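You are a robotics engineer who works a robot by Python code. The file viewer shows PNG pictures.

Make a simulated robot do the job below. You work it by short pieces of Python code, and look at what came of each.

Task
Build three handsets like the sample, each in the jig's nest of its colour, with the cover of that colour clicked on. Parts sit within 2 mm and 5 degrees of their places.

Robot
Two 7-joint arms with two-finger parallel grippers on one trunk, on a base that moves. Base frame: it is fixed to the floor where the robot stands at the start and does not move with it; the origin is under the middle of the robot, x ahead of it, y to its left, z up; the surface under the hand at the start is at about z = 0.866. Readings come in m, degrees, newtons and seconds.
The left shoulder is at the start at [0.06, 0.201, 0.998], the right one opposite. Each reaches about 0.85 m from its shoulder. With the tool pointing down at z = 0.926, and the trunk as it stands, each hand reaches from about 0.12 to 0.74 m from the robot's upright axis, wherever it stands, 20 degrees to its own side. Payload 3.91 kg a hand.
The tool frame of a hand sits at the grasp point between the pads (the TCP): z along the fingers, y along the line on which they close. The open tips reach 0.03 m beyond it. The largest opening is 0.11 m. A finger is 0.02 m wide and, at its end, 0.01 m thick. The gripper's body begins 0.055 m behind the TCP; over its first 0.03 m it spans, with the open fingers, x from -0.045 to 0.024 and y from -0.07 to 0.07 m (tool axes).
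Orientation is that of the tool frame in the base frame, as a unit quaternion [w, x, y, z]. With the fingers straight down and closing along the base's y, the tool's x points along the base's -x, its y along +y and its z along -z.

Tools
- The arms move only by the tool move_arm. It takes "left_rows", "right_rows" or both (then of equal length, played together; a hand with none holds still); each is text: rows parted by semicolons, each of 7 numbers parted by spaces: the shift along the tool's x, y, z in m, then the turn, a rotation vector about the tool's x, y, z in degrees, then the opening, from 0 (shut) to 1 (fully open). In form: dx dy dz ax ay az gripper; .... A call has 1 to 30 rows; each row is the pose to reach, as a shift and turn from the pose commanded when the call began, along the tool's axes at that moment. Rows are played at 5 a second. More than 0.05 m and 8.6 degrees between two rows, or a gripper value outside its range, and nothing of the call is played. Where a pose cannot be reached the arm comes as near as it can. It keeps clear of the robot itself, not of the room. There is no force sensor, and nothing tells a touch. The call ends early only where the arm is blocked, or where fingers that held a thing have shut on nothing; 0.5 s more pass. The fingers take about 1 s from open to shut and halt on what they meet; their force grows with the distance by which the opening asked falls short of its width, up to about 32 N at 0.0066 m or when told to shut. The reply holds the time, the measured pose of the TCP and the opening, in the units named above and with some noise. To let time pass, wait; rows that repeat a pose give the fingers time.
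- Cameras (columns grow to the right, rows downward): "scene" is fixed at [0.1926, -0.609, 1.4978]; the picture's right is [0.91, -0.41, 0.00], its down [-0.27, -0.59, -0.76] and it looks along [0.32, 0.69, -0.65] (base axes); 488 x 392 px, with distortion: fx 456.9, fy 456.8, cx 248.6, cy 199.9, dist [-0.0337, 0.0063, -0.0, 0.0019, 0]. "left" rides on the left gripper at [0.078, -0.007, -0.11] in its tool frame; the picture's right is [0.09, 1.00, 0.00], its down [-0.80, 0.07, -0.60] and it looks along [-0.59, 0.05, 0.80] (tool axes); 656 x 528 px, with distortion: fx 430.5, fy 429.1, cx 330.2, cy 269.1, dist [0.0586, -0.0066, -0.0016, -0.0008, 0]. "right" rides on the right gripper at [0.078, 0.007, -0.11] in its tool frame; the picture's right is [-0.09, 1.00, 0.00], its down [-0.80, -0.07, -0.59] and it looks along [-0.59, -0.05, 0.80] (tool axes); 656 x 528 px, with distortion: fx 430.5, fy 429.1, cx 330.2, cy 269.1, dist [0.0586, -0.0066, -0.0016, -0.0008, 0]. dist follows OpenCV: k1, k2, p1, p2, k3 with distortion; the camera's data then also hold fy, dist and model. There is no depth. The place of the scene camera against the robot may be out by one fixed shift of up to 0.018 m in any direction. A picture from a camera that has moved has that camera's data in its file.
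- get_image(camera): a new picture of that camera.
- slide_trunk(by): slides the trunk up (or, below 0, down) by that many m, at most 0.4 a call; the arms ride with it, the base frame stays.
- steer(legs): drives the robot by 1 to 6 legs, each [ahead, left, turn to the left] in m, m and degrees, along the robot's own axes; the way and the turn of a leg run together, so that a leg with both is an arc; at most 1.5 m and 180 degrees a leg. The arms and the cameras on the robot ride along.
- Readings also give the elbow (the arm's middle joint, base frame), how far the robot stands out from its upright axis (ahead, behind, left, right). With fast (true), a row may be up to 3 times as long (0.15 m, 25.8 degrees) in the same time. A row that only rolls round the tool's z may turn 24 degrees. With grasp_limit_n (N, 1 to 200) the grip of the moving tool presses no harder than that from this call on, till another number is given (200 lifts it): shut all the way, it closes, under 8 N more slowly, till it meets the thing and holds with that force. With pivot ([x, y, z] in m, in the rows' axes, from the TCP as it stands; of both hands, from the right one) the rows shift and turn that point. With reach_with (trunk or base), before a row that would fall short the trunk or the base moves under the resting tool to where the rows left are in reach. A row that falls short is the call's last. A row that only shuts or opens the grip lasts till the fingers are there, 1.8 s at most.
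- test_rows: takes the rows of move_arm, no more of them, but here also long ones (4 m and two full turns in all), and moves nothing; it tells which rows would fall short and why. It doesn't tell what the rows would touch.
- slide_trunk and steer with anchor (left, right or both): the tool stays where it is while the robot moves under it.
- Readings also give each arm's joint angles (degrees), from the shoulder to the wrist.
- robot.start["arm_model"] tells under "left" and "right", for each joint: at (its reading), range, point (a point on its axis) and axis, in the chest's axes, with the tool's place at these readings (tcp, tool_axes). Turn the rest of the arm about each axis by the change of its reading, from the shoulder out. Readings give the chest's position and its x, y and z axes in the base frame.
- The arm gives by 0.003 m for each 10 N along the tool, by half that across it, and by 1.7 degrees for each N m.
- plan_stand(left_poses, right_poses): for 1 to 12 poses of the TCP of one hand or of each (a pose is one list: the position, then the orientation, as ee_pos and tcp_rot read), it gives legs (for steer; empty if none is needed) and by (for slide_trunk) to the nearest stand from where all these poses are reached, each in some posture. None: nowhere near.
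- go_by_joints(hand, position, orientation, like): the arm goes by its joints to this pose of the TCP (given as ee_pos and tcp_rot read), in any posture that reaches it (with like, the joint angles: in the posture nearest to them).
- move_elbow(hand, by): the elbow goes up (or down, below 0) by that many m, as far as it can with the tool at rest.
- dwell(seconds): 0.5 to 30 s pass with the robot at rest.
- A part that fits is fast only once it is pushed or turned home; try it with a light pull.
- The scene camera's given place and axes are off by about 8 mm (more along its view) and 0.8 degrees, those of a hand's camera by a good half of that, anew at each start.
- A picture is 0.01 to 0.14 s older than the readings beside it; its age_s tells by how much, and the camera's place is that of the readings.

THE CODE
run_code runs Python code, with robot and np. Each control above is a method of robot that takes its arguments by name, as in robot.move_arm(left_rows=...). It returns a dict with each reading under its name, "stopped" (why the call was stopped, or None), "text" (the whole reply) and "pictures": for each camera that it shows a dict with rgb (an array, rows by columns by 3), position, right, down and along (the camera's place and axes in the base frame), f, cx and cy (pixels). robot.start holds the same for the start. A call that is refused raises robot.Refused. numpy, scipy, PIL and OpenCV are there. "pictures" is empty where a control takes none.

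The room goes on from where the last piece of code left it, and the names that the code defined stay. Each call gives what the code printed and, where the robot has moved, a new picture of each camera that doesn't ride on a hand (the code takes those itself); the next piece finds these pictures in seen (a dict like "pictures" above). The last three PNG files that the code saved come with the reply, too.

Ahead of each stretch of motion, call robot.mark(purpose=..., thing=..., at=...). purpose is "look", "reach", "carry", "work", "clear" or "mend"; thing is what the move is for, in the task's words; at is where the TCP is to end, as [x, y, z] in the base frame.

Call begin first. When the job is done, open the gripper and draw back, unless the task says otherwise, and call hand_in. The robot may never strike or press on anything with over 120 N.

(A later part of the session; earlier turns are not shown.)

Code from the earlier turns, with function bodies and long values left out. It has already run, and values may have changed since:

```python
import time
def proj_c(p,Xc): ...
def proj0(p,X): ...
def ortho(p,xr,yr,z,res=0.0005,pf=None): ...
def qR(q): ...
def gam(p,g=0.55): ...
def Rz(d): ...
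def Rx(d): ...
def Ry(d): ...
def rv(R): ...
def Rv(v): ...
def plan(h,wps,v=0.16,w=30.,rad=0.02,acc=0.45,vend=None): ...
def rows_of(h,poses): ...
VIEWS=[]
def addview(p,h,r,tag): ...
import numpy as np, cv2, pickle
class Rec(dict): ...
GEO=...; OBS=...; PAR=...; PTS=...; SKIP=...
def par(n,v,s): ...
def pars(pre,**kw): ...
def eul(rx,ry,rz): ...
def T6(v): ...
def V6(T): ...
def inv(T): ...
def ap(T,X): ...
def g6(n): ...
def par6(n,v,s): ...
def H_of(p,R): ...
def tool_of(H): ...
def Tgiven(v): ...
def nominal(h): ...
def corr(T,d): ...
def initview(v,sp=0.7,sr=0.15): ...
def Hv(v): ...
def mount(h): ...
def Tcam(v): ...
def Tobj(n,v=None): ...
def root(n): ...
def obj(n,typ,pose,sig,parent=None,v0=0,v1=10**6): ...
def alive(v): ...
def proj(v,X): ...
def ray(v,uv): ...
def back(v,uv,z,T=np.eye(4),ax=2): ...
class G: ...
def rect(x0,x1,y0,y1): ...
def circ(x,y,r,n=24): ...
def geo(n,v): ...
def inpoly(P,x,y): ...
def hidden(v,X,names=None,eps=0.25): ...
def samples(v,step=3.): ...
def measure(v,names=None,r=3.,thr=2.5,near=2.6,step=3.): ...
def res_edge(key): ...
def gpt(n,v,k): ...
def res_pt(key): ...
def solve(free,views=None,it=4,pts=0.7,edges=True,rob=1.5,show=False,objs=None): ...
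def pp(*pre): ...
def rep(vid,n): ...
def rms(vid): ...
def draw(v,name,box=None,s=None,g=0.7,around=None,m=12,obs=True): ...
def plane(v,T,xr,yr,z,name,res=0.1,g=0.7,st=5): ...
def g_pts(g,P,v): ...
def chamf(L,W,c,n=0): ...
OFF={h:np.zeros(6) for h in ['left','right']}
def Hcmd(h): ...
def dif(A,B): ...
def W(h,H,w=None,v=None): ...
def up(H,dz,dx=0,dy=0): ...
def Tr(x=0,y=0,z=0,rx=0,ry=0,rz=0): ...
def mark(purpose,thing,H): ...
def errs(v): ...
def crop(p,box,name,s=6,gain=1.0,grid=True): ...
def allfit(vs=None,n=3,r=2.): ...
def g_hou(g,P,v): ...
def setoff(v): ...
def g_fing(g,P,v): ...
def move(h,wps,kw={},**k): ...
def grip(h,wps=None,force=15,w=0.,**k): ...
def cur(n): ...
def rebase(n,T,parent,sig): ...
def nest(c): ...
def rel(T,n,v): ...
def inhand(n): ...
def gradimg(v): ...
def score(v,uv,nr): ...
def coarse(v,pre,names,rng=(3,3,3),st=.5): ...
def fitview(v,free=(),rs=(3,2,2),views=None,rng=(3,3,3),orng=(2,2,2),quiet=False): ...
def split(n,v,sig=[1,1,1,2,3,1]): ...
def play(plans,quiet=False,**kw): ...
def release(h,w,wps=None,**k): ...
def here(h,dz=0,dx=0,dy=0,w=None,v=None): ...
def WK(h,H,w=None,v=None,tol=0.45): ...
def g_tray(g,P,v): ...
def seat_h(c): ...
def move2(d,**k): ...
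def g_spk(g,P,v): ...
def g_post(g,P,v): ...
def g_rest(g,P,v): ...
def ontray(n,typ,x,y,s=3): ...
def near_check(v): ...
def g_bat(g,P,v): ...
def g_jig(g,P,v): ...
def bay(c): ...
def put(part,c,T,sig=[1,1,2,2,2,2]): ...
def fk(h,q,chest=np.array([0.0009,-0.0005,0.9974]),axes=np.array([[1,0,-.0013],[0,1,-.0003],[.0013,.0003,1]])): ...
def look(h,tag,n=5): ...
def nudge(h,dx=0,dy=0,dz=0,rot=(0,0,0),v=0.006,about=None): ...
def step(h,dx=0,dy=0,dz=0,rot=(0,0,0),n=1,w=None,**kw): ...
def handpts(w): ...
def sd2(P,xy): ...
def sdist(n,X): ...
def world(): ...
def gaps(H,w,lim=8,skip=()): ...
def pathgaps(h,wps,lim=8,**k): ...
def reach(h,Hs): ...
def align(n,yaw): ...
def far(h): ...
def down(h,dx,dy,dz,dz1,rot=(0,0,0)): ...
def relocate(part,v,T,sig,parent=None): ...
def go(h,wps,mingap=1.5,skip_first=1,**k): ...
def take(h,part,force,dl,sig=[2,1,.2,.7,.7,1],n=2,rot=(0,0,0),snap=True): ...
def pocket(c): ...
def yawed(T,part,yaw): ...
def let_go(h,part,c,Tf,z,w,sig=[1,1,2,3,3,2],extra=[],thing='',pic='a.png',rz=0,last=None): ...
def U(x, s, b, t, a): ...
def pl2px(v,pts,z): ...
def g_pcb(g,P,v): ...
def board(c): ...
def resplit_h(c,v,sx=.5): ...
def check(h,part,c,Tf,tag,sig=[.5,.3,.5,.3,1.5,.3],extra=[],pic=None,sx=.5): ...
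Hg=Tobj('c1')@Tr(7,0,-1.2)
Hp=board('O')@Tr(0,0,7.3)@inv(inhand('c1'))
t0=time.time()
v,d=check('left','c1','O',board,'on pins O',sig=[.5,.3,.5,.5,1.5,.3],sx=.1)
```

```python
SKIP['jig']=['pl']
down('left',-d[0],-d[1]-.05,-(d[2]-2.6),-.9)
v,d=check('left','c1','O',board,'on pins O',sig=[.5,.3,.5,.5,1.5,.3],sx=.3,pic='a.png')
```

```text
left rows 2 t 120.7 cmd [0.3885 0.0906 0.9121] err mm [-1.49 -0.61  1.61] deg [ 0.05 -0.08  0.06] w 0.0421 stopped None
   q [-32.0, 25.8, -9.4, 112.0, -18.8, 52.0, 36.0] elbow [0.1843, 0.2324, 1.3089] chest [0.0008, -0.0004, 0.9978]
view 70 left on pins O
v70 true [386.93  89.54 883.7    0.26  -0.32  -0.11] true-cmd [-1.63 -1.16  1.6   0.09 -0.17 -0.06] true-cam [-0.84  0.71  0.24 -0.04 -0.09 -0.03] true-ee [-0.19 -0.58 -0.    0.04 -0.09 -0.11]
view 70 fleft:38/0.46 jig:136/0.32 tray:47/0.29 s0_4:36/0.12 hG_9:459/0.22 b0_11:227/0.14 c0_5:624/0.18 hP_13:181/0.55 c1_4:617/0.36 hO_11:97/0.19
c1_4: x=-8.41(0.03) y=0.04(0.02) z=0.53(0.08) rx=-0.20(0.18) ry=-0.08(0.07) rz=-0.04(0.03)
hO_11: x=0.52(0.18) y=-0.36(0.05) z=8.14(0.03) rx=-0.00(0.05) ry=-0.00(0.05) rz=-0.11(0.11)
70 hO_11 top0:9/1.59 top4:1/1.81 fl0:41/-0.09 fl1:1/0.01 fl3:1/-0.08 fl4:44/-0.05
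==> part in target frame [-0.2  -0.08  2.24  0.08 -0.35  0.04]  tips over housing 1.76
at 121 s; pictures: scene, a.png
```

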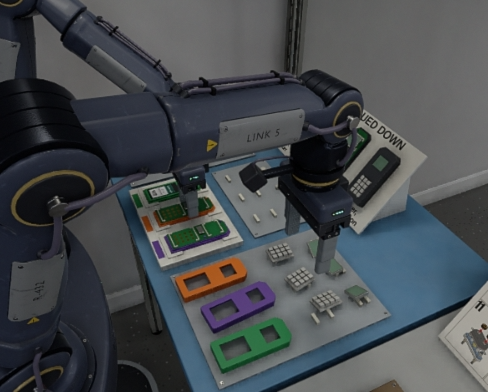

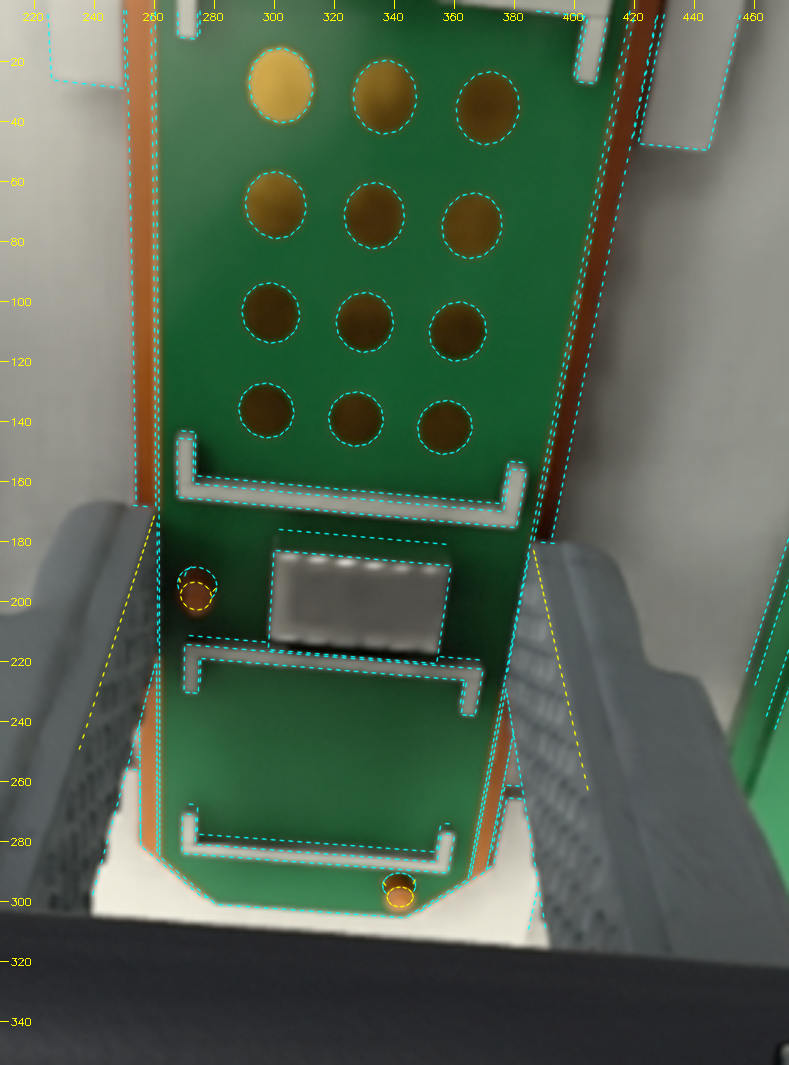

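```python
v,d=let_go('left','c1','O',board,2.1,52,[1,1,2,1,1,1],[],'circuit board',pic='b.png')
assert d[2]<2.6
OFF['left']=np.array([-1.0,-1.0,1.1,0.05,0.05,-.05])
Hg=Tobj('c2')@Tr(8,0,-1.2); mark('reach','circuit board',Hg)
go('left',[here('left',18),W('left',Hg@Tr(0,0,32),53),W('left',Hg@Tr(0,0,5),None,0.04)],v=0.2)
v=look('left','over c2'); fitview(v,[]); fitview(v,['c2'],rng=None,orng=None)
pp('c2'); d=rel(Hv(v),'c2',v); print('part in hand frame',d); draw(v,'a.png')
```

```text
left rows 1 t 121.5 cmd [0.3885 0.0906 0.9121] err mm [-0.89 -1.01 -0.09] deg [0.05 0.03 0.06] w 0.0525 stopped None
   q [-31.9, 25.9, -9.4, 112.0, -18.8, 51.9, 35.9] elbow [0.1843, 0.2324, 1.3089] chest [0.0007, -0.0004, 0.9978]
view 71 left released c1
v71 true [386.95  89.76 883.04   0.26  -0.25  -0.1 ] true-cmd [-1.62 -0.95  0.95  0.08 -0.1  -0.04] true-cam [-0.85  0.7   0.19 -0.05 -0.09 -0.03] true-ee [-0.71  0.04  1.04  0.03 -0.14 -0.1 ]
view 71 fleft:86/0.32 jig:183/0.40 tray:49/0.26 s0_4:28/0.11 hG_9:417/0.18 b0_11:226/0.14 c0_5:594/0.19 hP_13:154/0.61 c1_5:606/0.32 hO_12:156/0.18
==> released part in target frame [-0.23 -0.07  2.17 -0.07 -0.11 -0.06]
71 c1_5 top1:1/0.02 top2:21/0.01 top4:6/0.03 hole1:1/0.63 hole2:4/-0.13 pad00:24/-0.13 pad01:24/-0.09 pad02:24/0.15 pad10:24/-0.12 pad11:24/0.39 pad12:24/0.24 pad20:24/0.46 pad21:24/0.48 pad22:24/0.50 pad30:24/0.45 pad31:24/0.51 pad32:24/0.49 kn0:2/0.27 kn3:6/-0.08 kn6:6/-0.02 kf0:4/0.30 kf3:32/0.31 kf6:4/0.14 kf7:36/0.07 kfb3:15/-0.21 dn0:3/0.07 dn3:28/0.00 dn6:3/0.02 dn7:12/-0.02 dnb7:9/0.18 df0:2/0.33 df1:1/0.11 df3:25/0.12 df5:1/-0.02 df6:2/0.04 df7:25/0.02 dfb1:1/-0.43 dfb3:18/-0.16 dfb5:1/-0.28 can0:8/0.04 can2:8/-0.21 can3:18/0.40 canb3:15/0.74
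path 16 {'c1_5': (7.4, 0), 'c2': (5.6, 15)}
left rows 16 t 125.3 cmd [0.5421 0.4302 0.908 ] err mm [ 0.21 -1.23  3.35] deg [ 0.12  0.06 -0.03] w 0.0525 stopped None
   q [11.5, 38.6, -14.7, 66.6, -10.2, 68.1, -19.4] elbow [0.2633, 0.3311, 1.2301] chest [0.0018, 0.0001, 0.9984]
view 72 left over c2
v72 true [541.85 427.55 880.73   0.18  -0.03  -0.04] true-cmd [-0.27 -2.67  2.78  0.19  0.02 -0.07] true-cam [-0.3  -0.89 -0.02 -0.06 -0.02  0.06] true-ee [-0.45 -1.51 -0.57  0.07 -0.03 -0.04]
view 72 fleft:85/0.30 tray:80/0.16 c2:733/0.18
v72 true [541.86 427.56 880.73   0.17  -0.06  -0.06] true-cmd [-0.27 -2.66  2.78  0.18 -0.   -0.09] true-cam [-0.3  -0.88 -0.02 -0.07 -0.04  0.04] true-ee [-0.44 -1.5  -0.57  0.06 -0.06 -0.06]
view 72 fleft:85/0.29 tray:80/0.14 c2:733/0.18
c2: x=533.13(0.02) y=429.24(0.04) z=875.23(0.05) rx=0.05(0.05) ry=-0.04(0.05) rz=-0.04(0.03)
part in hand frame [-8.729   1.6538 -5.4919 -0.1243  0.0163  0.0189]
at 125 s; pictures: scene, b.png, a.png
```

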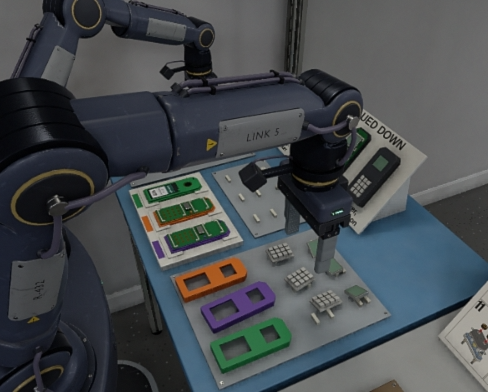

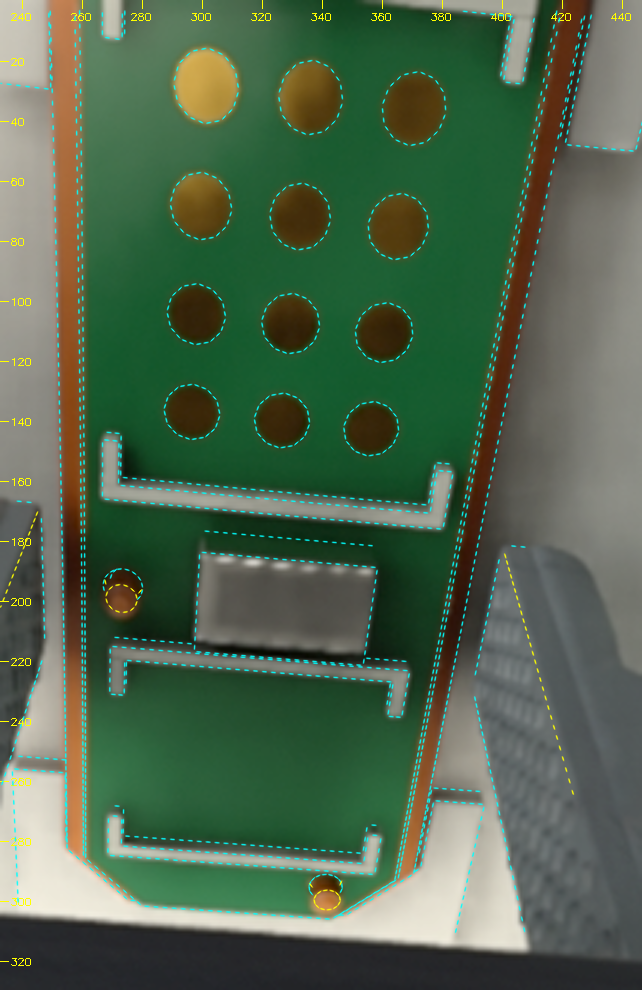

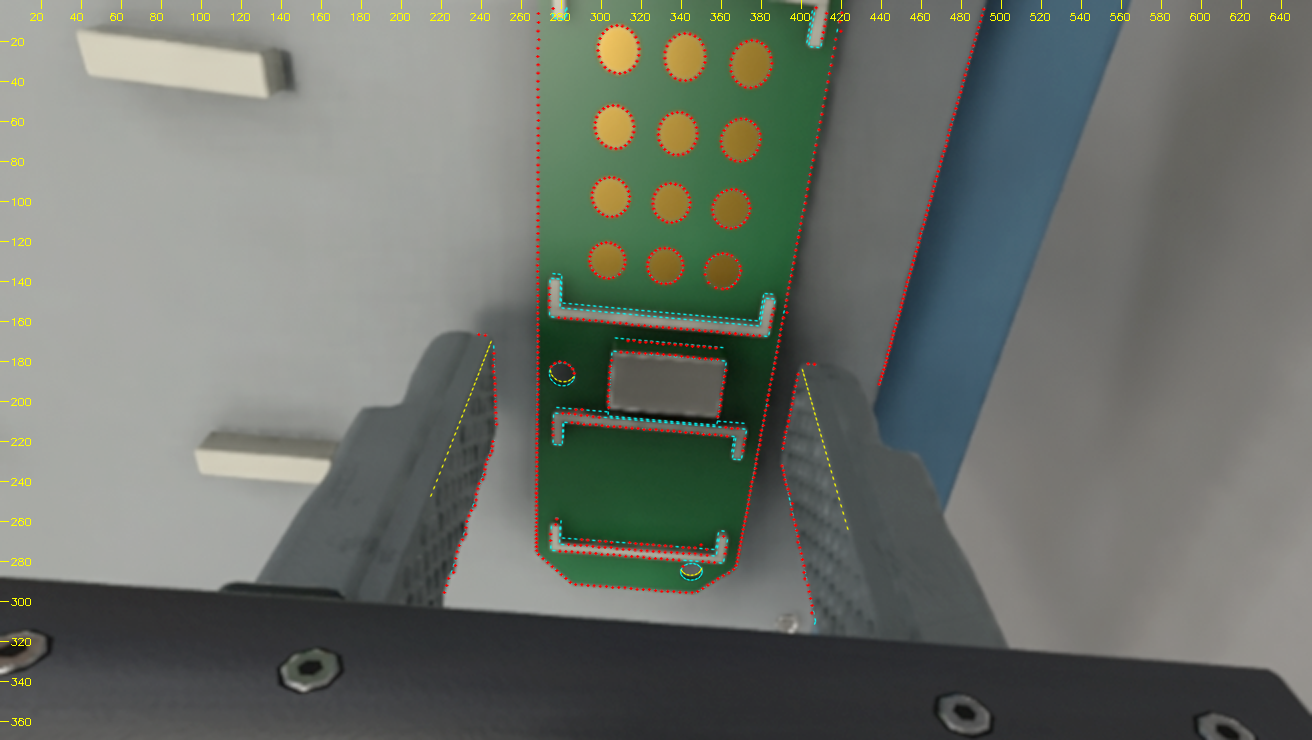

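```python
v=take('left','c2',15,(0,d[1]-.5,d[2]-1.0),sig=[2,1,.3,.5,.5,1])
assert 0.041<v['w']<0.044 and PAR[cur('c2')+'.z']>0.0
OFF['left']=np.array([-1.6,-1.0,1.3,0,0.0,-.05])
Hp=board('G')@Tr(0,0,7.2)@inv(inhand('c2')); mark('carry','circuit board',up(Hp,-5))
go('left',[here('left',34),W('left',up(Hp,22)),W('left',up(Hp,2.3),None,0.03)],v=0.18)
v,d=check('left','c2','G',board,'over pins G',sig=[.5,.3,.5,.5,1.5,.3],pic='a.png',sx=.1)
```

```text
left rows 3 t 127.6 cmd [0.5421 0.4314 0.9015] err mm [ 0.9  -2.    2.04] deg [ 0.01  0.28 -0.03] w 0.0421 stopped None
   q [12.0, 39.2, -14.6, 66.6, -10.1, 67.5, -19.6] elbow [0.267, 0.334, 1.2295] chest [0.0018, 0.0001, 0.9984]
view 73 left held c2
expected in hand [-8.58  0.    1.8   0.02 -0.12  0.  ]
v73 true [541.71 428.6  873.42   0.03   0.08  -0.14] true-cmd [-0.42 -2.8   1.96  0.03  0.14 -0.17] true-cam [-0.04 -0.5   0.38  0.03 -0.11  0.01] true-ee [-1.17 -0.8  -0.08  0.03 -0.15 -0.14]
view 73 fleft:51/0.54 tray:84/0.09 c2_1:795/0.20
c2_1: x=-8.00(0.03) y=0.02(0.01) z=1.98(0.07) rx=-0.13(0.14) ry=-0.12(0.07) rz=0.03(0.02)
path 15 {'hG_9': (4.8, 14), 'b0_11': (6.6, 14)}
left rows 15 t 130.9 cmd [0.3884 0.1705 0.9181] err mm [-2.04 -0.81  0.27] deg [0.01 0.21 0.04] w 0.0421 stopped None
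   q [-21.8, 18.6, -10.8, 114.8, -20.5, 53.0, 24.6] elbow [0.1634, 0.2722, 1.3158] chest [0.0014, -0.0004, 0.9984]
view 74 left over pins G
v74 true [386.16 169.42 888.97  -0.09   0.23  -0.12] true-cmd [-2.28 -1.14  0.84 -0.2   0.22 -0.08] true-cam [ 0.74  0.73 -0.03 -0.07 -0.05  0.07] true-ee [-0.12 -0.34  0.57 -0.21  0.01 -0.12]
view 74 fleft:33/0.47 jig:117/0.77 tray:25/0.48 c1_5:600/0.22 hO_12:260/0.64 c2_2:766/0.25 hG_10:88/0.11
c2_2: x=-8.03(0.03) y=0.02(0.02) z=2.05(0.08) rx=-0.23(0.14) ry=-0.01(0.07) rz=0.03(0.03)
hG_10: x=0.53(0.10) y=79.52(0.05) z=8.14(0.03) rx=0.00(0.05) ry=0.01(0.05) rz=0.00(0.11)
74 hG_10 fl0:43/-0.01 fl1:1/0.18 fl4:44/-0.04
==> part in target frame [-0.69 -0.09  9.14 -0.31  0.26 -0.01]  tips over housing 7.05
at 131 s; pictures: scene, a.png
```

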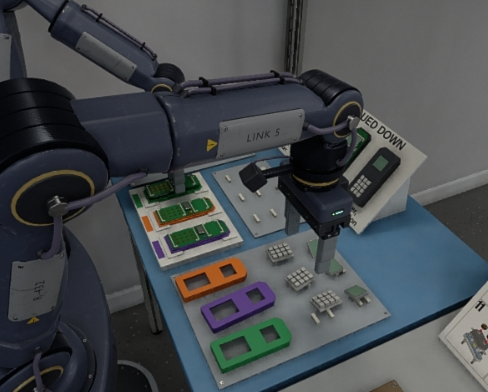

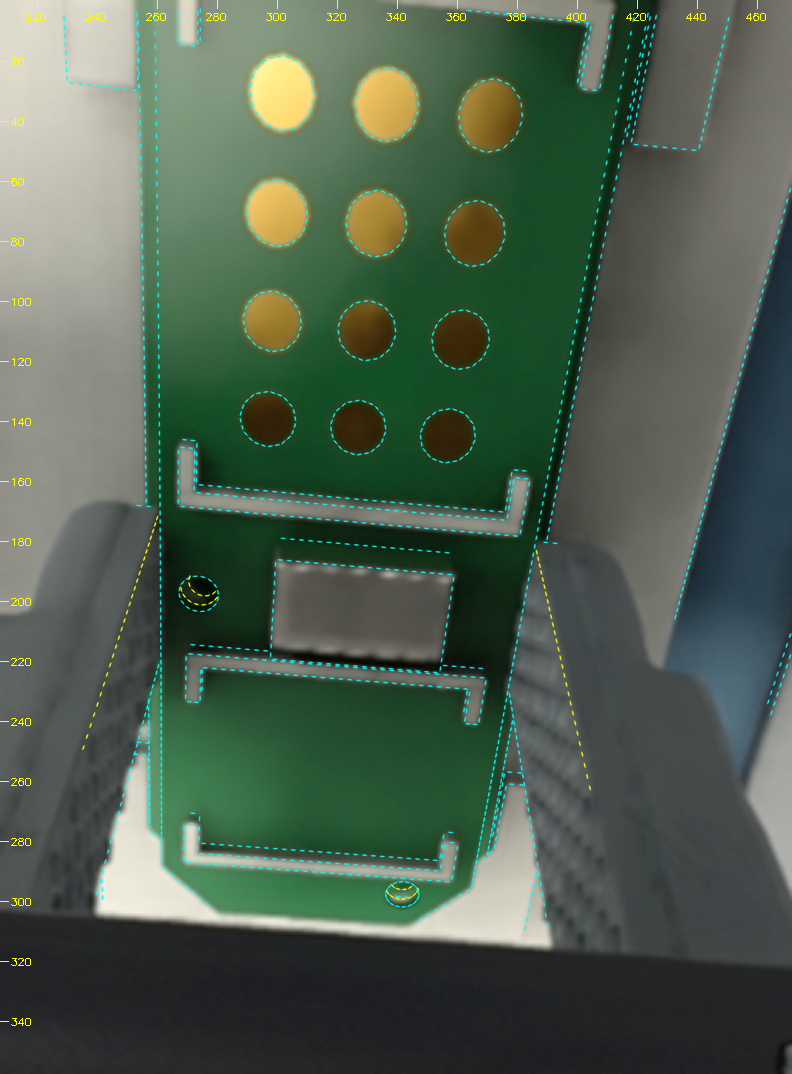

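```python
down('left',-d[0]-.1,-d[1],-(d[2]-3.8),-2.4)
v,d=check('left','c2','G',board,'on pins G',sig=[.5,.3,.5,.5,1.5,.3],sx=.3,pic='a.png')
assert np.hypot(d[0],d[1])<.8 and d[2]<5.2 and max(abs(d[3]),abs(d[4]))<.8
v,d=let_go('left','c2','G',board,2.1,52,[1,1,2,1,1,1],[],'circuit board',pic='b.png')
plane(VIEWS[18],np.eye(4),(480,610),(-270,-65),878,'c.png',0.14)
```

```text
left rows 2 t 131.8 cmd [0.389  0.1706 0.9128] err mm [-2.14  0.2   0.31] deg [-0.11  0.21  0.04] w 0.0421 stopped None
   q [-21.5, 19.3, -11.0, 115.0, -20.5, 52.0, 24.6] elbow [0.1656, 0.2746, 1.3121] chest [0.0014, -0.0004, 0.9984]
view 75 left on pins G
v75 true [387.08 169.72 883.93  -0.1    0.23  -0.1 ] true-cmd [-1.95 -0.93  1.14 -0.21  0.21 -0.06] true-cam [ 0.1  -0.16 -0.41 -0.03 -0.03  0.01] true-ee [ 0.3  -1.08  0.83 -0.1  -0.   -0.1 ]
view 75 fleft:36/0.57 jig:102/0.82 tray:32/0.23 c1_5:635/0.19 hO_12:272/0.74 c2_3:706/0.26 hG_11:100/0.23
c2_3: x=-8.04(0.03) y=0.02(0.02) z=2.06(0.08) rx=-0.23(0.15) ry=-0.14(0.08) rz=0.02(0.03)
hG_11: x=0.43(0.18) y=79.47(0.05) z=8.14(0.03) rx=-0.00(0.05) ry=-0.00(0.05) rz=-0.18(0.08)
75 hG_11 top0:5/0.64 fl0:48/-0.16 fl1:1/0.16 fl3:1/-0.03 fl4:45/0.02
==> part in target frame [ 0.31  0.25  4.1  -0.32  0.13  0.18]  tips over housing 2.00
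left rows 1 t 132.5 cmd [0.389  0.1706 0.9128] err mm [-1.14 -0.4   1.31] deg [0.01 0.21 0.04] w 0.0521 stopped None
   q [-21.6, 19.2, -10.9, 115.0, -20.5, 52.2, 24.7] elbow [0.1656, 0.2746, 1.3121] chest [0.0014, -0.0004, 0.9984]
view 76 left released c2
v76 true [386.73 169.07 884.51  -0.06   0.24  -0.11] true-cmd [-2.3  -1.59  1.72 -0.17  0.22 -0.07] true-cam [-0.45 -1.07  0.51 -0.04 -0.06 -0.02] true-ee [-1.05 -1.19  0.41 -0.17  0.01 -0.11]
view 76 fleft:87/0.36 jig:145/0.61 tray:37/0.18 c1_5:608/0.19 hO_12:224/0.82 c2_4:663/0.23 hG_12:181/0.23
==> released part in target frame [ 0.07 -0.46  2.2  -0.15 -0.05  0.1 ]
76 c2_4 top0:57/-0.01 top1:1/0.02 top2:21/-0.03 top3:1/-0.08 top4:24/-0.05 hole1:3/-0.14 hole2:2/-0.61 pad00:24/-0.16 pad01:24/-0.14 pad02:24/-0.15 pad10:24/-0.12 pad11:24/-0.14 pad12:24/-0.21 pad20:24/-0.14 pad21:24/-0.13 pad22:24/0.42 pad30:24/0.37 pad31:24/0.45 pad32:24/0.41 kn0:2/0.22 kn2:1/0.72 kn3:10/-0.13 kn6:7/0.08 kf0:4/-0.02 kf3:20/0.12 kf6:4/0.01 kf7:35/-0.00 kfb3:10/-0.24 dn0:3/-0.33 dn3:28/0.05 dn6:3/0.02 dn7:12/-0.02 dnb7:4/0.08 df0:2/0.20 df1:1/-0.05 df3:25/0.13 df5:1/0.13 df6:2/-0.02 df7:24/0.03 dfb1:1/-0.29 dfb3:20/-0.24 can0:9/0.12 can2:8/-0.15 can3:18/0.24 canb3:12/0.71
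at 133 s; pictures: scene, a.png, b.png, c.png
```

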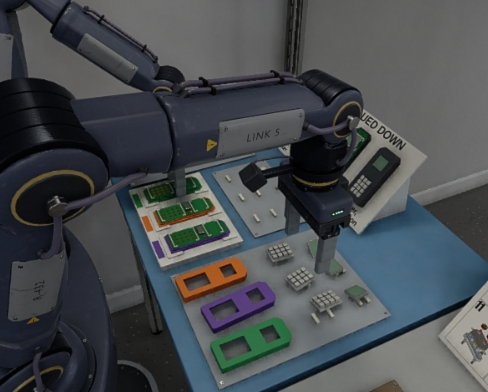

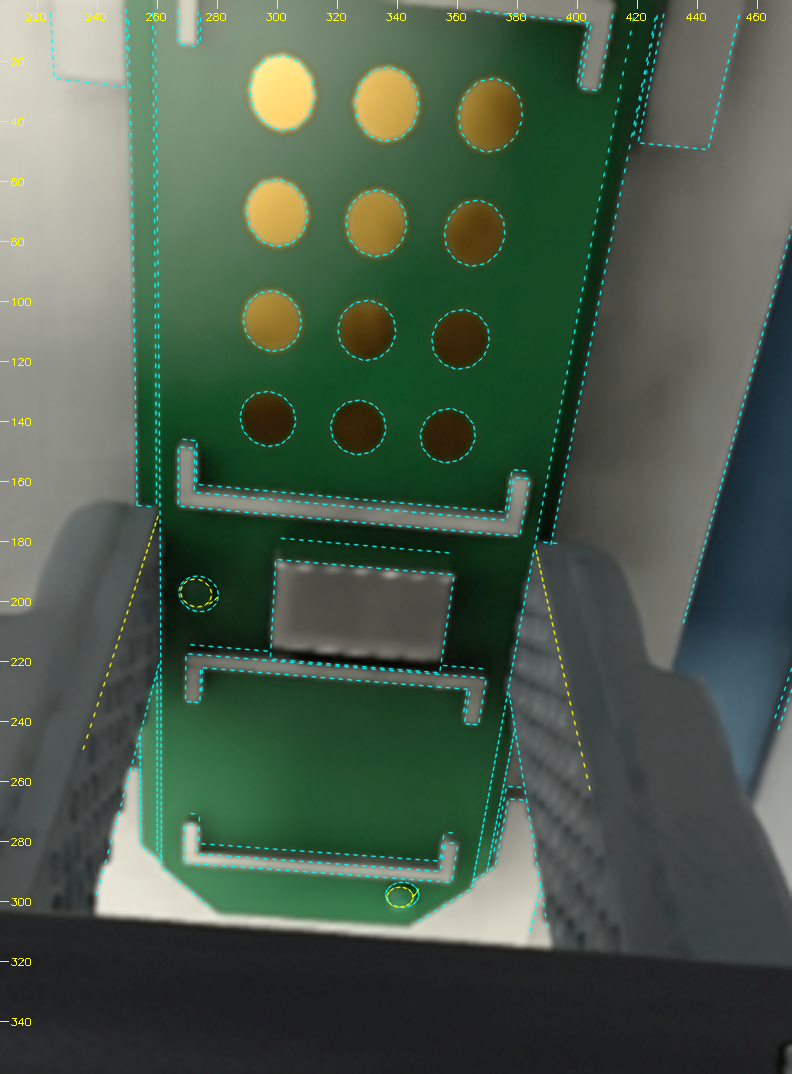

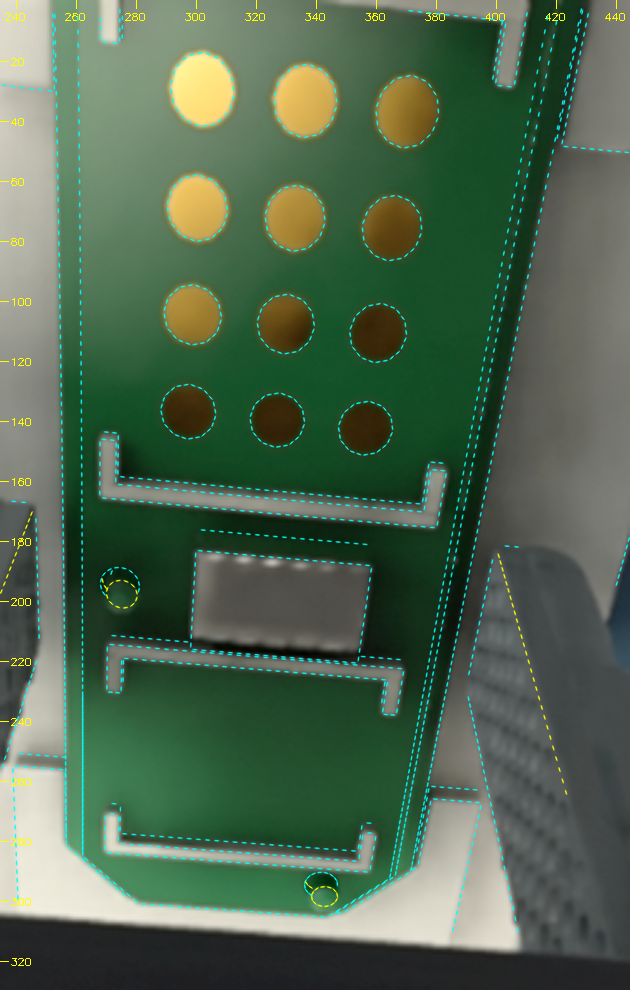

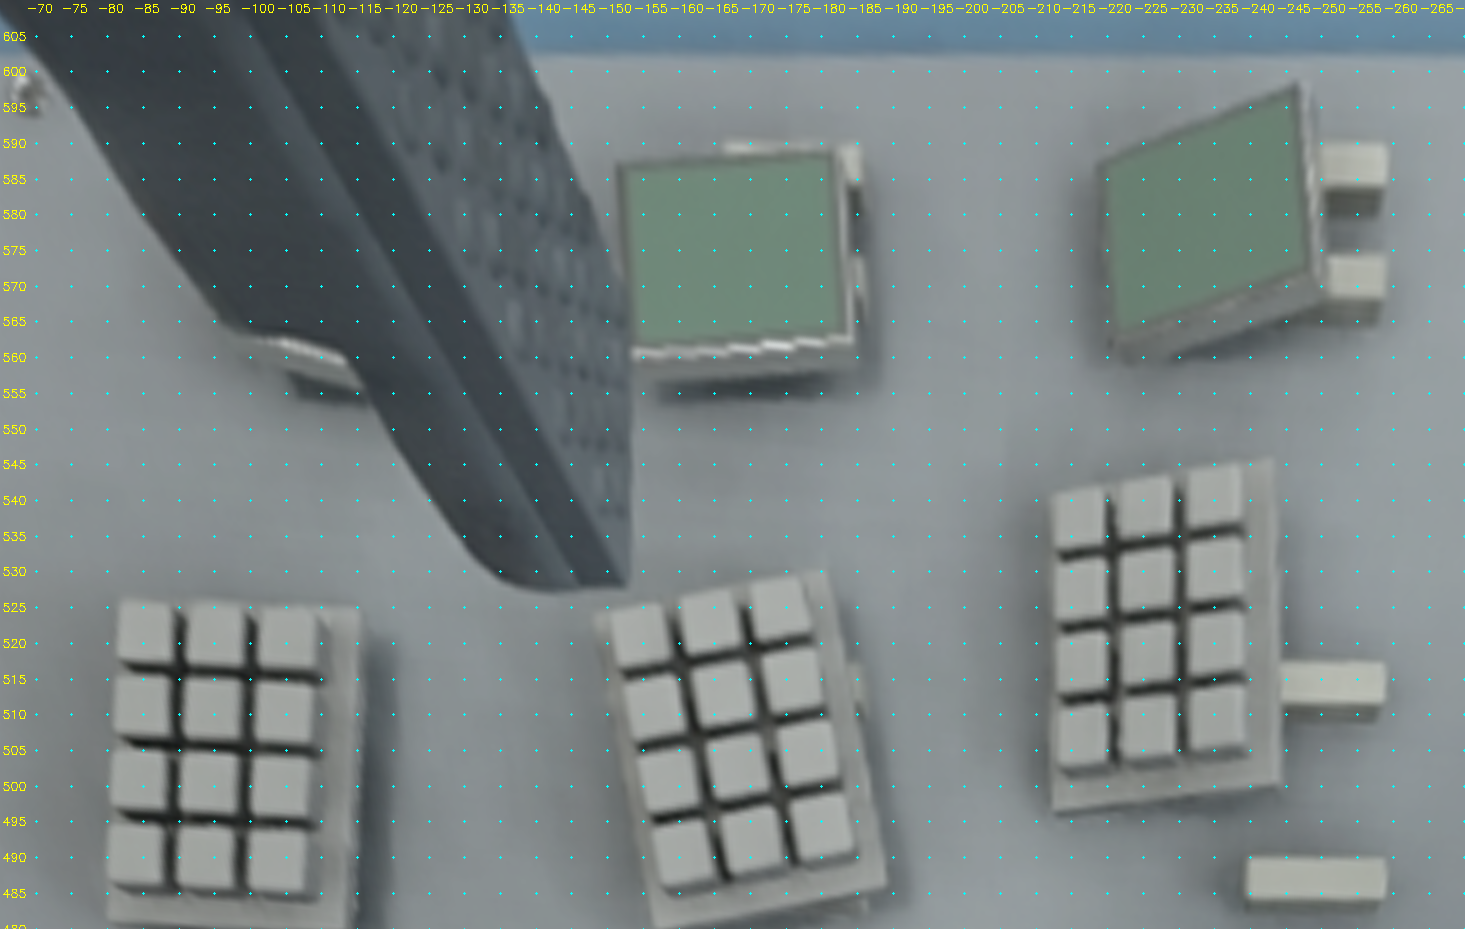

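```python
def g_dis(g,P,v):
    B=rect(-P('L'),P('L'),-P('W'),P('W')); g.poly('top',B,0,.7); g.poly('bot',B,-P('H'),.5); g.prism(B,-P('H'),0)
    g.poly('scr',rect(-P('l'),P('l'),-P('w'),P('w')),P('sz'))
GEO['dis']=g_dis; pars('dis',L=(13.75,.3),W=(15.75,.3),H=(5,1),l=(12.8,.5),w=(14.8,.5),sz=(.4,.2))
def g_key(g,P,v):
    B=rect(-P('L'),P('L'),-P('W'),P('W')); h=P('h'); g.poly('base',B,-h,.8); g.poly('bot',B,-h-P('t'),.5); g.prism(B,-h-P('t'),-h)
    for i in range(4):
        for j in range(3):
            x,y=(i-1.5)*P('dx'),(j-1)*P('dy'); Q=rect(x-P('a'),x+P('a'),y-P('b'),y+P('b')); n='%d%d_'%(i,j)
            g.poly('k'+n,Q,0,.7); g.poly('u'+n,Q,-h,0); g.prism(Q,-h,0); g.pt['c%d%d'%(i,j)]=(x,y,0)
GEO['key']=g_key; pars('key',L=(22.7,.4),W=(16.7,.4),h=(6,1.5),t=(1.6,.5),dx=(10.17,.05),dy=(9.77,.05),a=(4.2,.3),b=(4,.3))
GEO['rdis']=g_rest; GEO['rkey']=g_rest; pars('rdis',d=(8,1),a=(2.95,.1),b=(10,2)); pars('rkey',d=(14,1),a=(2.95,.1),b=(10,1))
for i,y in enumerate((-100,-175,-250)): ontray('rd%d'%i,'rdis',582.5,y,1.5); ontray('rk%d'%i,'rkey',502.7,y,1.5)
SG=[30,30,10,30,30,30]; SF=[30,30,10,.15,.15,30]
obj('d0','dis',[578,-113,875,25,0,0],SG); obj('d1','dis',[575,-168,878.5,0,0,3.5],SF); obj('d2','dis',[582,-234,875,-25,0,5],SG)
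obj('k0','key',[503,-98,881,0,0,-2],SF); obj('k1','key',[505,-169,881,0,0,11],SF); obj('k2','key',[523,-226,878,-20,0,0],SG)
V18=VIEWS[18]
PTS[(18,'d1')]=pl2px(V18,dict(scr0=(563.3,-183),scr1=(588.3,-181.3),scr2=(586.5,-152.3),scr3=(561.5,-154)),878)
PTS[(18,'d2')]=pl2px(V18,dict(scr0=(573,-247.8),scr1=(597.5,-246.3),scr2=(587.3,-219.3),scr3=(563.3,-221.7)),878)
PTS[(18,'k0')]=pl2px(V18,dict(c00=(489.7,-103.7),c02=(490.5,-84),c30=(520.7,-105),c32=(521.7,-85.3),base0=(480.5,-113.7)),878)
PTS[(18,'k1')]=pl2px(V18,dict(c00=(494.7,-180.2),c02=(491,-160.8),c30=(525,-174.3),c32=(521.3,-154.8),base0=(486,-189)),878)
PTS[(18,'k2')]=pl2px(V18,dict(c00=(509.7,-235.5),c02=(507.3,-216.7),c30=(540.7,-235),c32=(537.7,-216.3),base0=(500.3,-244.3),base1=(545.7,-243.3)),878)
PTS[(2,'d0')]=dict(scr0=(309.7,244),scr3=(332,248.8),scr2=(331.7,266.5),scr1=(310.7,261))
PTS[(2,'d1')]=dict(scr0=(261.7,252.7),scr3=(286,250.2),scr2=(290.3,267),scr1=(266.5,270.3))
PTS[(2,'d2')]=dict(scr0=(207,264),scr3=(230,255.3),scr2=(236.3,271.5),scr1=(214,279.7))
PTS[(2,'k0')]=dict(c00=(321.5,189.7),c02=(340.7,189),c30=(323,216.3),c32=(341.4,215.7))
PTS[(2,'k1')]=dict(c00=(249.7,199.7),c02=(267.7,194.7),c30=(261,224.7),c32=(278.5,220))
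PTS[(2,'k2')]=dict(c00=(202.7,215.7),c02=(221.3,212),c30=(210.3,240.3),c32=(228.3,235.7))
PTS[(0,'d0')]=dict(scr0=(313.2,256.3),scr3=(308,242.5),scr2=(319.3,238.6),scr1=(324.8,252.6))
PTS[(0,'d2')]=dict(scr0=(356.3,296),scr3=(345,290),scr2=(355.7,284.8),scr1=(366.3,290.8))
PTS[(0,'k2')]=dict(c00=(321,303.7),c02=(314.3,297.3),c30=(336.3,297),c32=(329.5,291))
PTS[(0,'k1')]=dict(c00=(296.7,283),c02=(289.5,276.2),c30=(310,275.2),c32=(302.7,268.5))
PTS[(0,'k0')]=dict(c00=(274.3,255.5),c02=(270.3,248.3),c30=(289.3,251),c32=(284.7,244))
new=['d0','d1','d2','k0','k1','k2']
solve(new+['key.h'],edges=False,it=8); pp('key',*new)
vs=[VIEWS[i] for i in(2,18,22,23,55)]; rs=['rd0','rd1','rd2','rk0','rk1','rk2']
for r in(2.5,2,2):
    for q in vs: measure(q,new+rs,r=r,near=2.0)
    solve(new+rs+['dis','key','rdis','rkey'])
pp('dis','key','rdis','rkey',*new,*rs); draw(V18,'a.png',(280,85,600,285)); draw(VIEWS[22],'b.png',(0,0,130,300)); draw(VIEWS[55],'c.png',(0,190,230,300))
```

```text
key: L=22.70(0.00) W=16.70(0.00) h=6.63(0.60) t=1.60(0.00) dx=10.17(0.00) dy=9.77(0.00) a=4.20(0.00) b=4.00(0.00)
d0: x=573.03(0.71) y=-115.17(0.38) z=875.93(1.00) rx=27.01(2.45) ry=0.61(2.41) rz=-2.99(1.47)
d1: x=574.76(0.74) y=-167.76(0.24) z=877.54(1.11) rx=0.00(0.15) ry=0.01(0.15) rz=3.56(0.71)
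d2: x=581.01(0.54) y=-233.73(0.22) z=876.14(0.78) rx=-24.28(1.52) ry=3.46(1.47) rz=3.69(0.89)
k0: x=503.78(0.32) y=-96.74(0.31) z=882.67(0.71) rx=-0.00(0.15) ry=-0.01(0.15) rz=-1.95(0.48)
k1: x=505.60(0.35) y=-168.53(0.20) z=883.45(0.76) rx=0.00(0.15) ry=0.00(0.15) rz=10.88(0.51)
k2: x=522.81(0.40) y=-225.81(0.18) z=879.77(0.77) rx=-15.73(1.96) ry=-0.25(1.21) rz=0.97(0.55)
dis: L=13.74(0.17) W=15.55(0.22) H=5.74(0.08) l=12.58(0.15) w=14.42(0.13) sz=0.13(0.12)
key: L=22.76(0.06) W=16.86(0.04) h=6.73(0.08) t=3.07(0.07) dx=10.14(0.02) dy=9.75(0.02) a=4.11(0.02) b=3.93(0.02)
rdis: d=8.04(0.04) a=2.93(0.04) b=10.35(0.97)
rkey: d=13.98(0.04) a=2.90(0.04) b=10.28(0.51)
d0: x=572.52(0.28) y=-115.54(0.27) z=876.89(0.34) rx=25.91(0.38) ry=-1.07(0.57) rz=-3.93(0.37)
d1: x=574.19(0.63) y=-167.80(0.22) z=878.55(1.00) rx=0.00(0.15) ry=0.00(0.15) rz=3.61(0.65)
d2: x=580.67(0.52) y=-233.66(0.23) z=876.66(0.80) rx=-23.28(1.60) ry=2.46(1.71) rz=4.36(0.93)
k0: x=503.10(0.02) y=-96.84(0.02) z=883.32(0.04) rx=-0.21(0.12) ry=-0.21(0.09) rz=-2.55(0.07)
k1: x=505.56(0.06) y=-168.66(0.07) z=883.73(0.13) rx=-0.01(0.14) ry=-0.00(0.14) rz=11.05(0.19)
k2: x=522.72(0.06) y=-225.48(0.05) z=880.22(0.09) rx=-16.99(0.37) ry=0.07(0.34) rz=0.70(0.20)
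rd0: x=204.79(0.05) y=-190.57(0.97) z=-9.27(0.02) rx=0.00(0.00) ry=0.00(0.00) rz=0.00(0.00)
rd1: x=204.31(1.50) y=-265.76(1.02) z=-9.27(0.02) rx=0.00(0.00) ry=0.00(0.00) rz=0.00(0.00)
rd2: x=205.12(0.08) y=-339.64(1.50) z=-9.27(0.02) rx=0.00(0.00) ry=0.00(0.00) rz=0.00(0.00)
rk0: x=123.58(0.34) y=-186.47(0.86) z=-9.27(0.02) rx=0.00(0.00) ry=0.00(0.00) rz=0.00(0.00)
rk1: x=123.16(0.37) y=-264.74(1.50) z=-9.27(0.02) rx=0.00(0.00) ry=0.00(0.00) rz=0.00(0.00)
rk2: x=125.23(0.05) y=-339.29(0.51) z=-9.27(0.02) rx=0.00(0.00) ry=0.00(0.00) rz=0.00(0.00)
at 133 s; pictures: a.png, b.png, c.png
```

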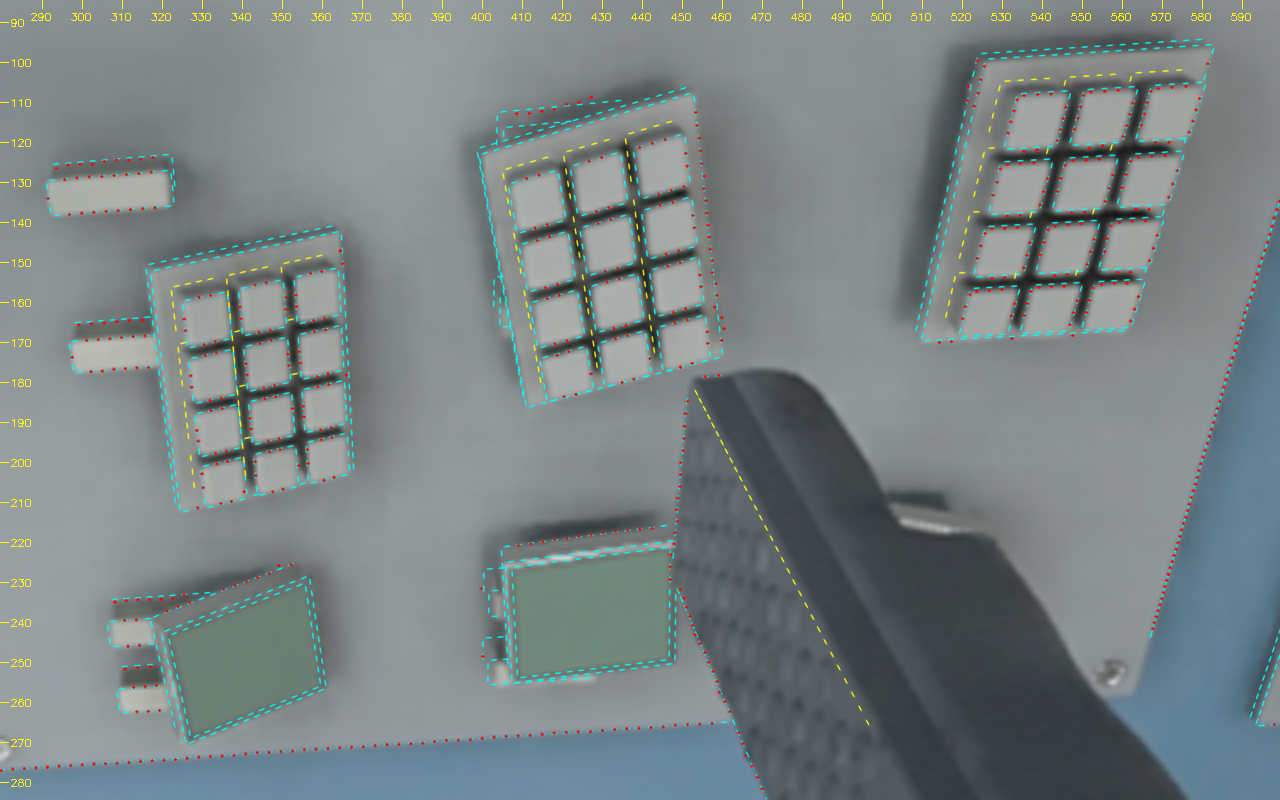

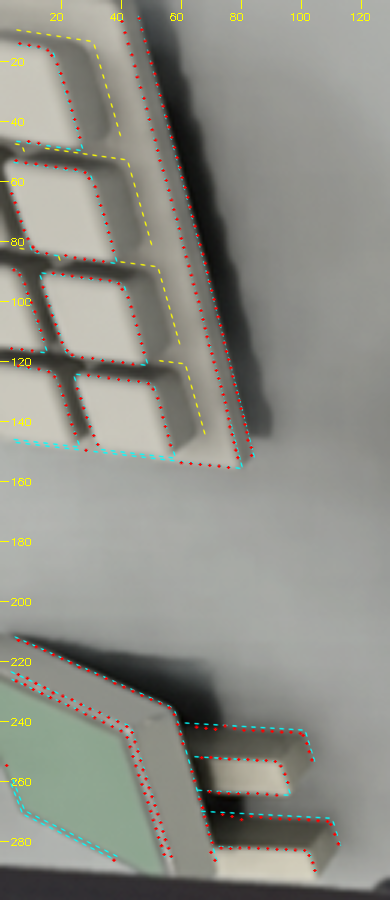

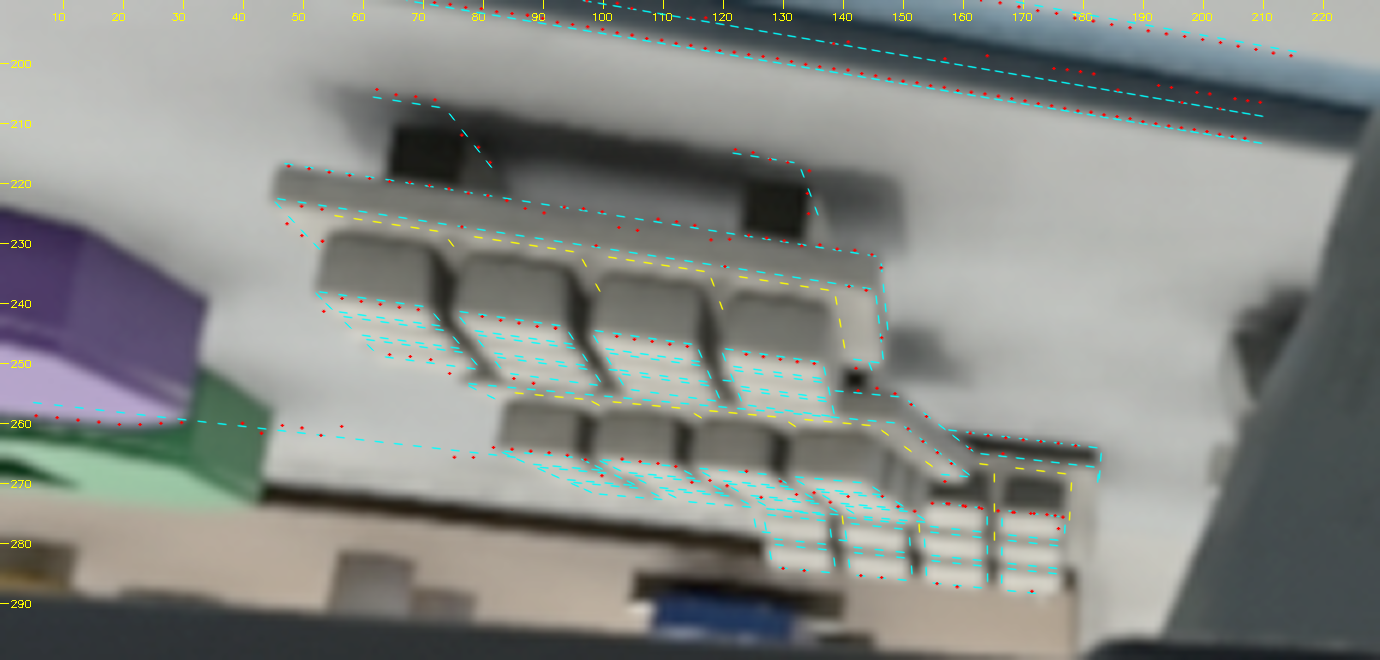

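```python
for k in list(PTS):
    if k[1] in new: del PTS[k]
for k in list(OBS):
    if k[0]==55 and k[1] in rs+['tray']: del OBS[k]
for i,y in enumerate((-190,-265,-339.8)): par('rd%d.y'%i,y,.4); par('rk%d.y'%i,y,.4); par('rd%d.x'%i,205,.3); par('rk%d.x'%i,125,.3)
par('dis.H',5.8,.3)
for c_ in('c0','c1','c2'):
    m=cur(c_); par(m+'.rx',0,.05); par(m+'.ry',0,.05)
OFF['right']=np.array([-.5,-1.3,0.3,0,0,0])
Hg=Tobj('d1')@Tr(0,0,-1.6); mark('reach','display',Hg); print(gaps(Hg,42))
wr=[W('right',up(Hg,40,-8),42),W('right',up(Hg,9),None,0.04)]
print(pathgaps('right',wr))
move2({'left':[here('left',25),W('left',(400,360,990))],'right':wr},v=0.16)
v=look('right','over d1'); fitview(v,[],rng=(4,4,4)); draw(v,'a.png')
```

```text
{'rd1': 4.1, 'd0': 7.5, 'd1': 5.4}
(10, {})
left rows 11 t 135.6 cmd [0.4016 0.361  1.0187] err mm [-1.3  0.1  0.2] deg [-0.    0.23 -0.05] w 0.0521 stopped None
right rows 11 t 135.6 cmd [ 0.5747 -0.1665  0.9156] err mm [-3.09  0.2   0.95] deg [-0.   -0.   -0.06] w 0.0435 stopped None
   q [-5.1, 7.6, -19.1, 95.4, -17.8, 73.5, -9.2] elbow [0.1047, 0.312, 1.3132] chest [0.0017, 0.0002, 0.9984]
   q [-12.6, 44.4, -7.6, 71.9, -15.7, 67.1, 10.0] elbow [0.2923, -0.2364, 1.2452] chest [0.0017, 0.0002, 0.9984]
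view 77 right over d1
v77 true [ 572.13 -167.25  885.95    0.19    0.22    3.6 ] true-cmd [-2.56 -0.75  0.3   0.17  0.23 -0.01] true-cam [-1.32 -0.31 -0.24  0.    0.3  -0.03] true-ee [ 0.53 -0.95 -0.65  0.18  0.23  0.05]
view 77 fright:88/0.34 tray:257/0.40 rd0:27/0.35 rd1:17/0.47 rk1:5/2.18 rd2:33/0.57 rk2:41/0.81 d0:136/0.80 d1:150/0.69 d2:135/1.11 k0:185/0.44 k1:200/0.94 k2:396/0.32
at 136 s; pictures: scene, a.png
```

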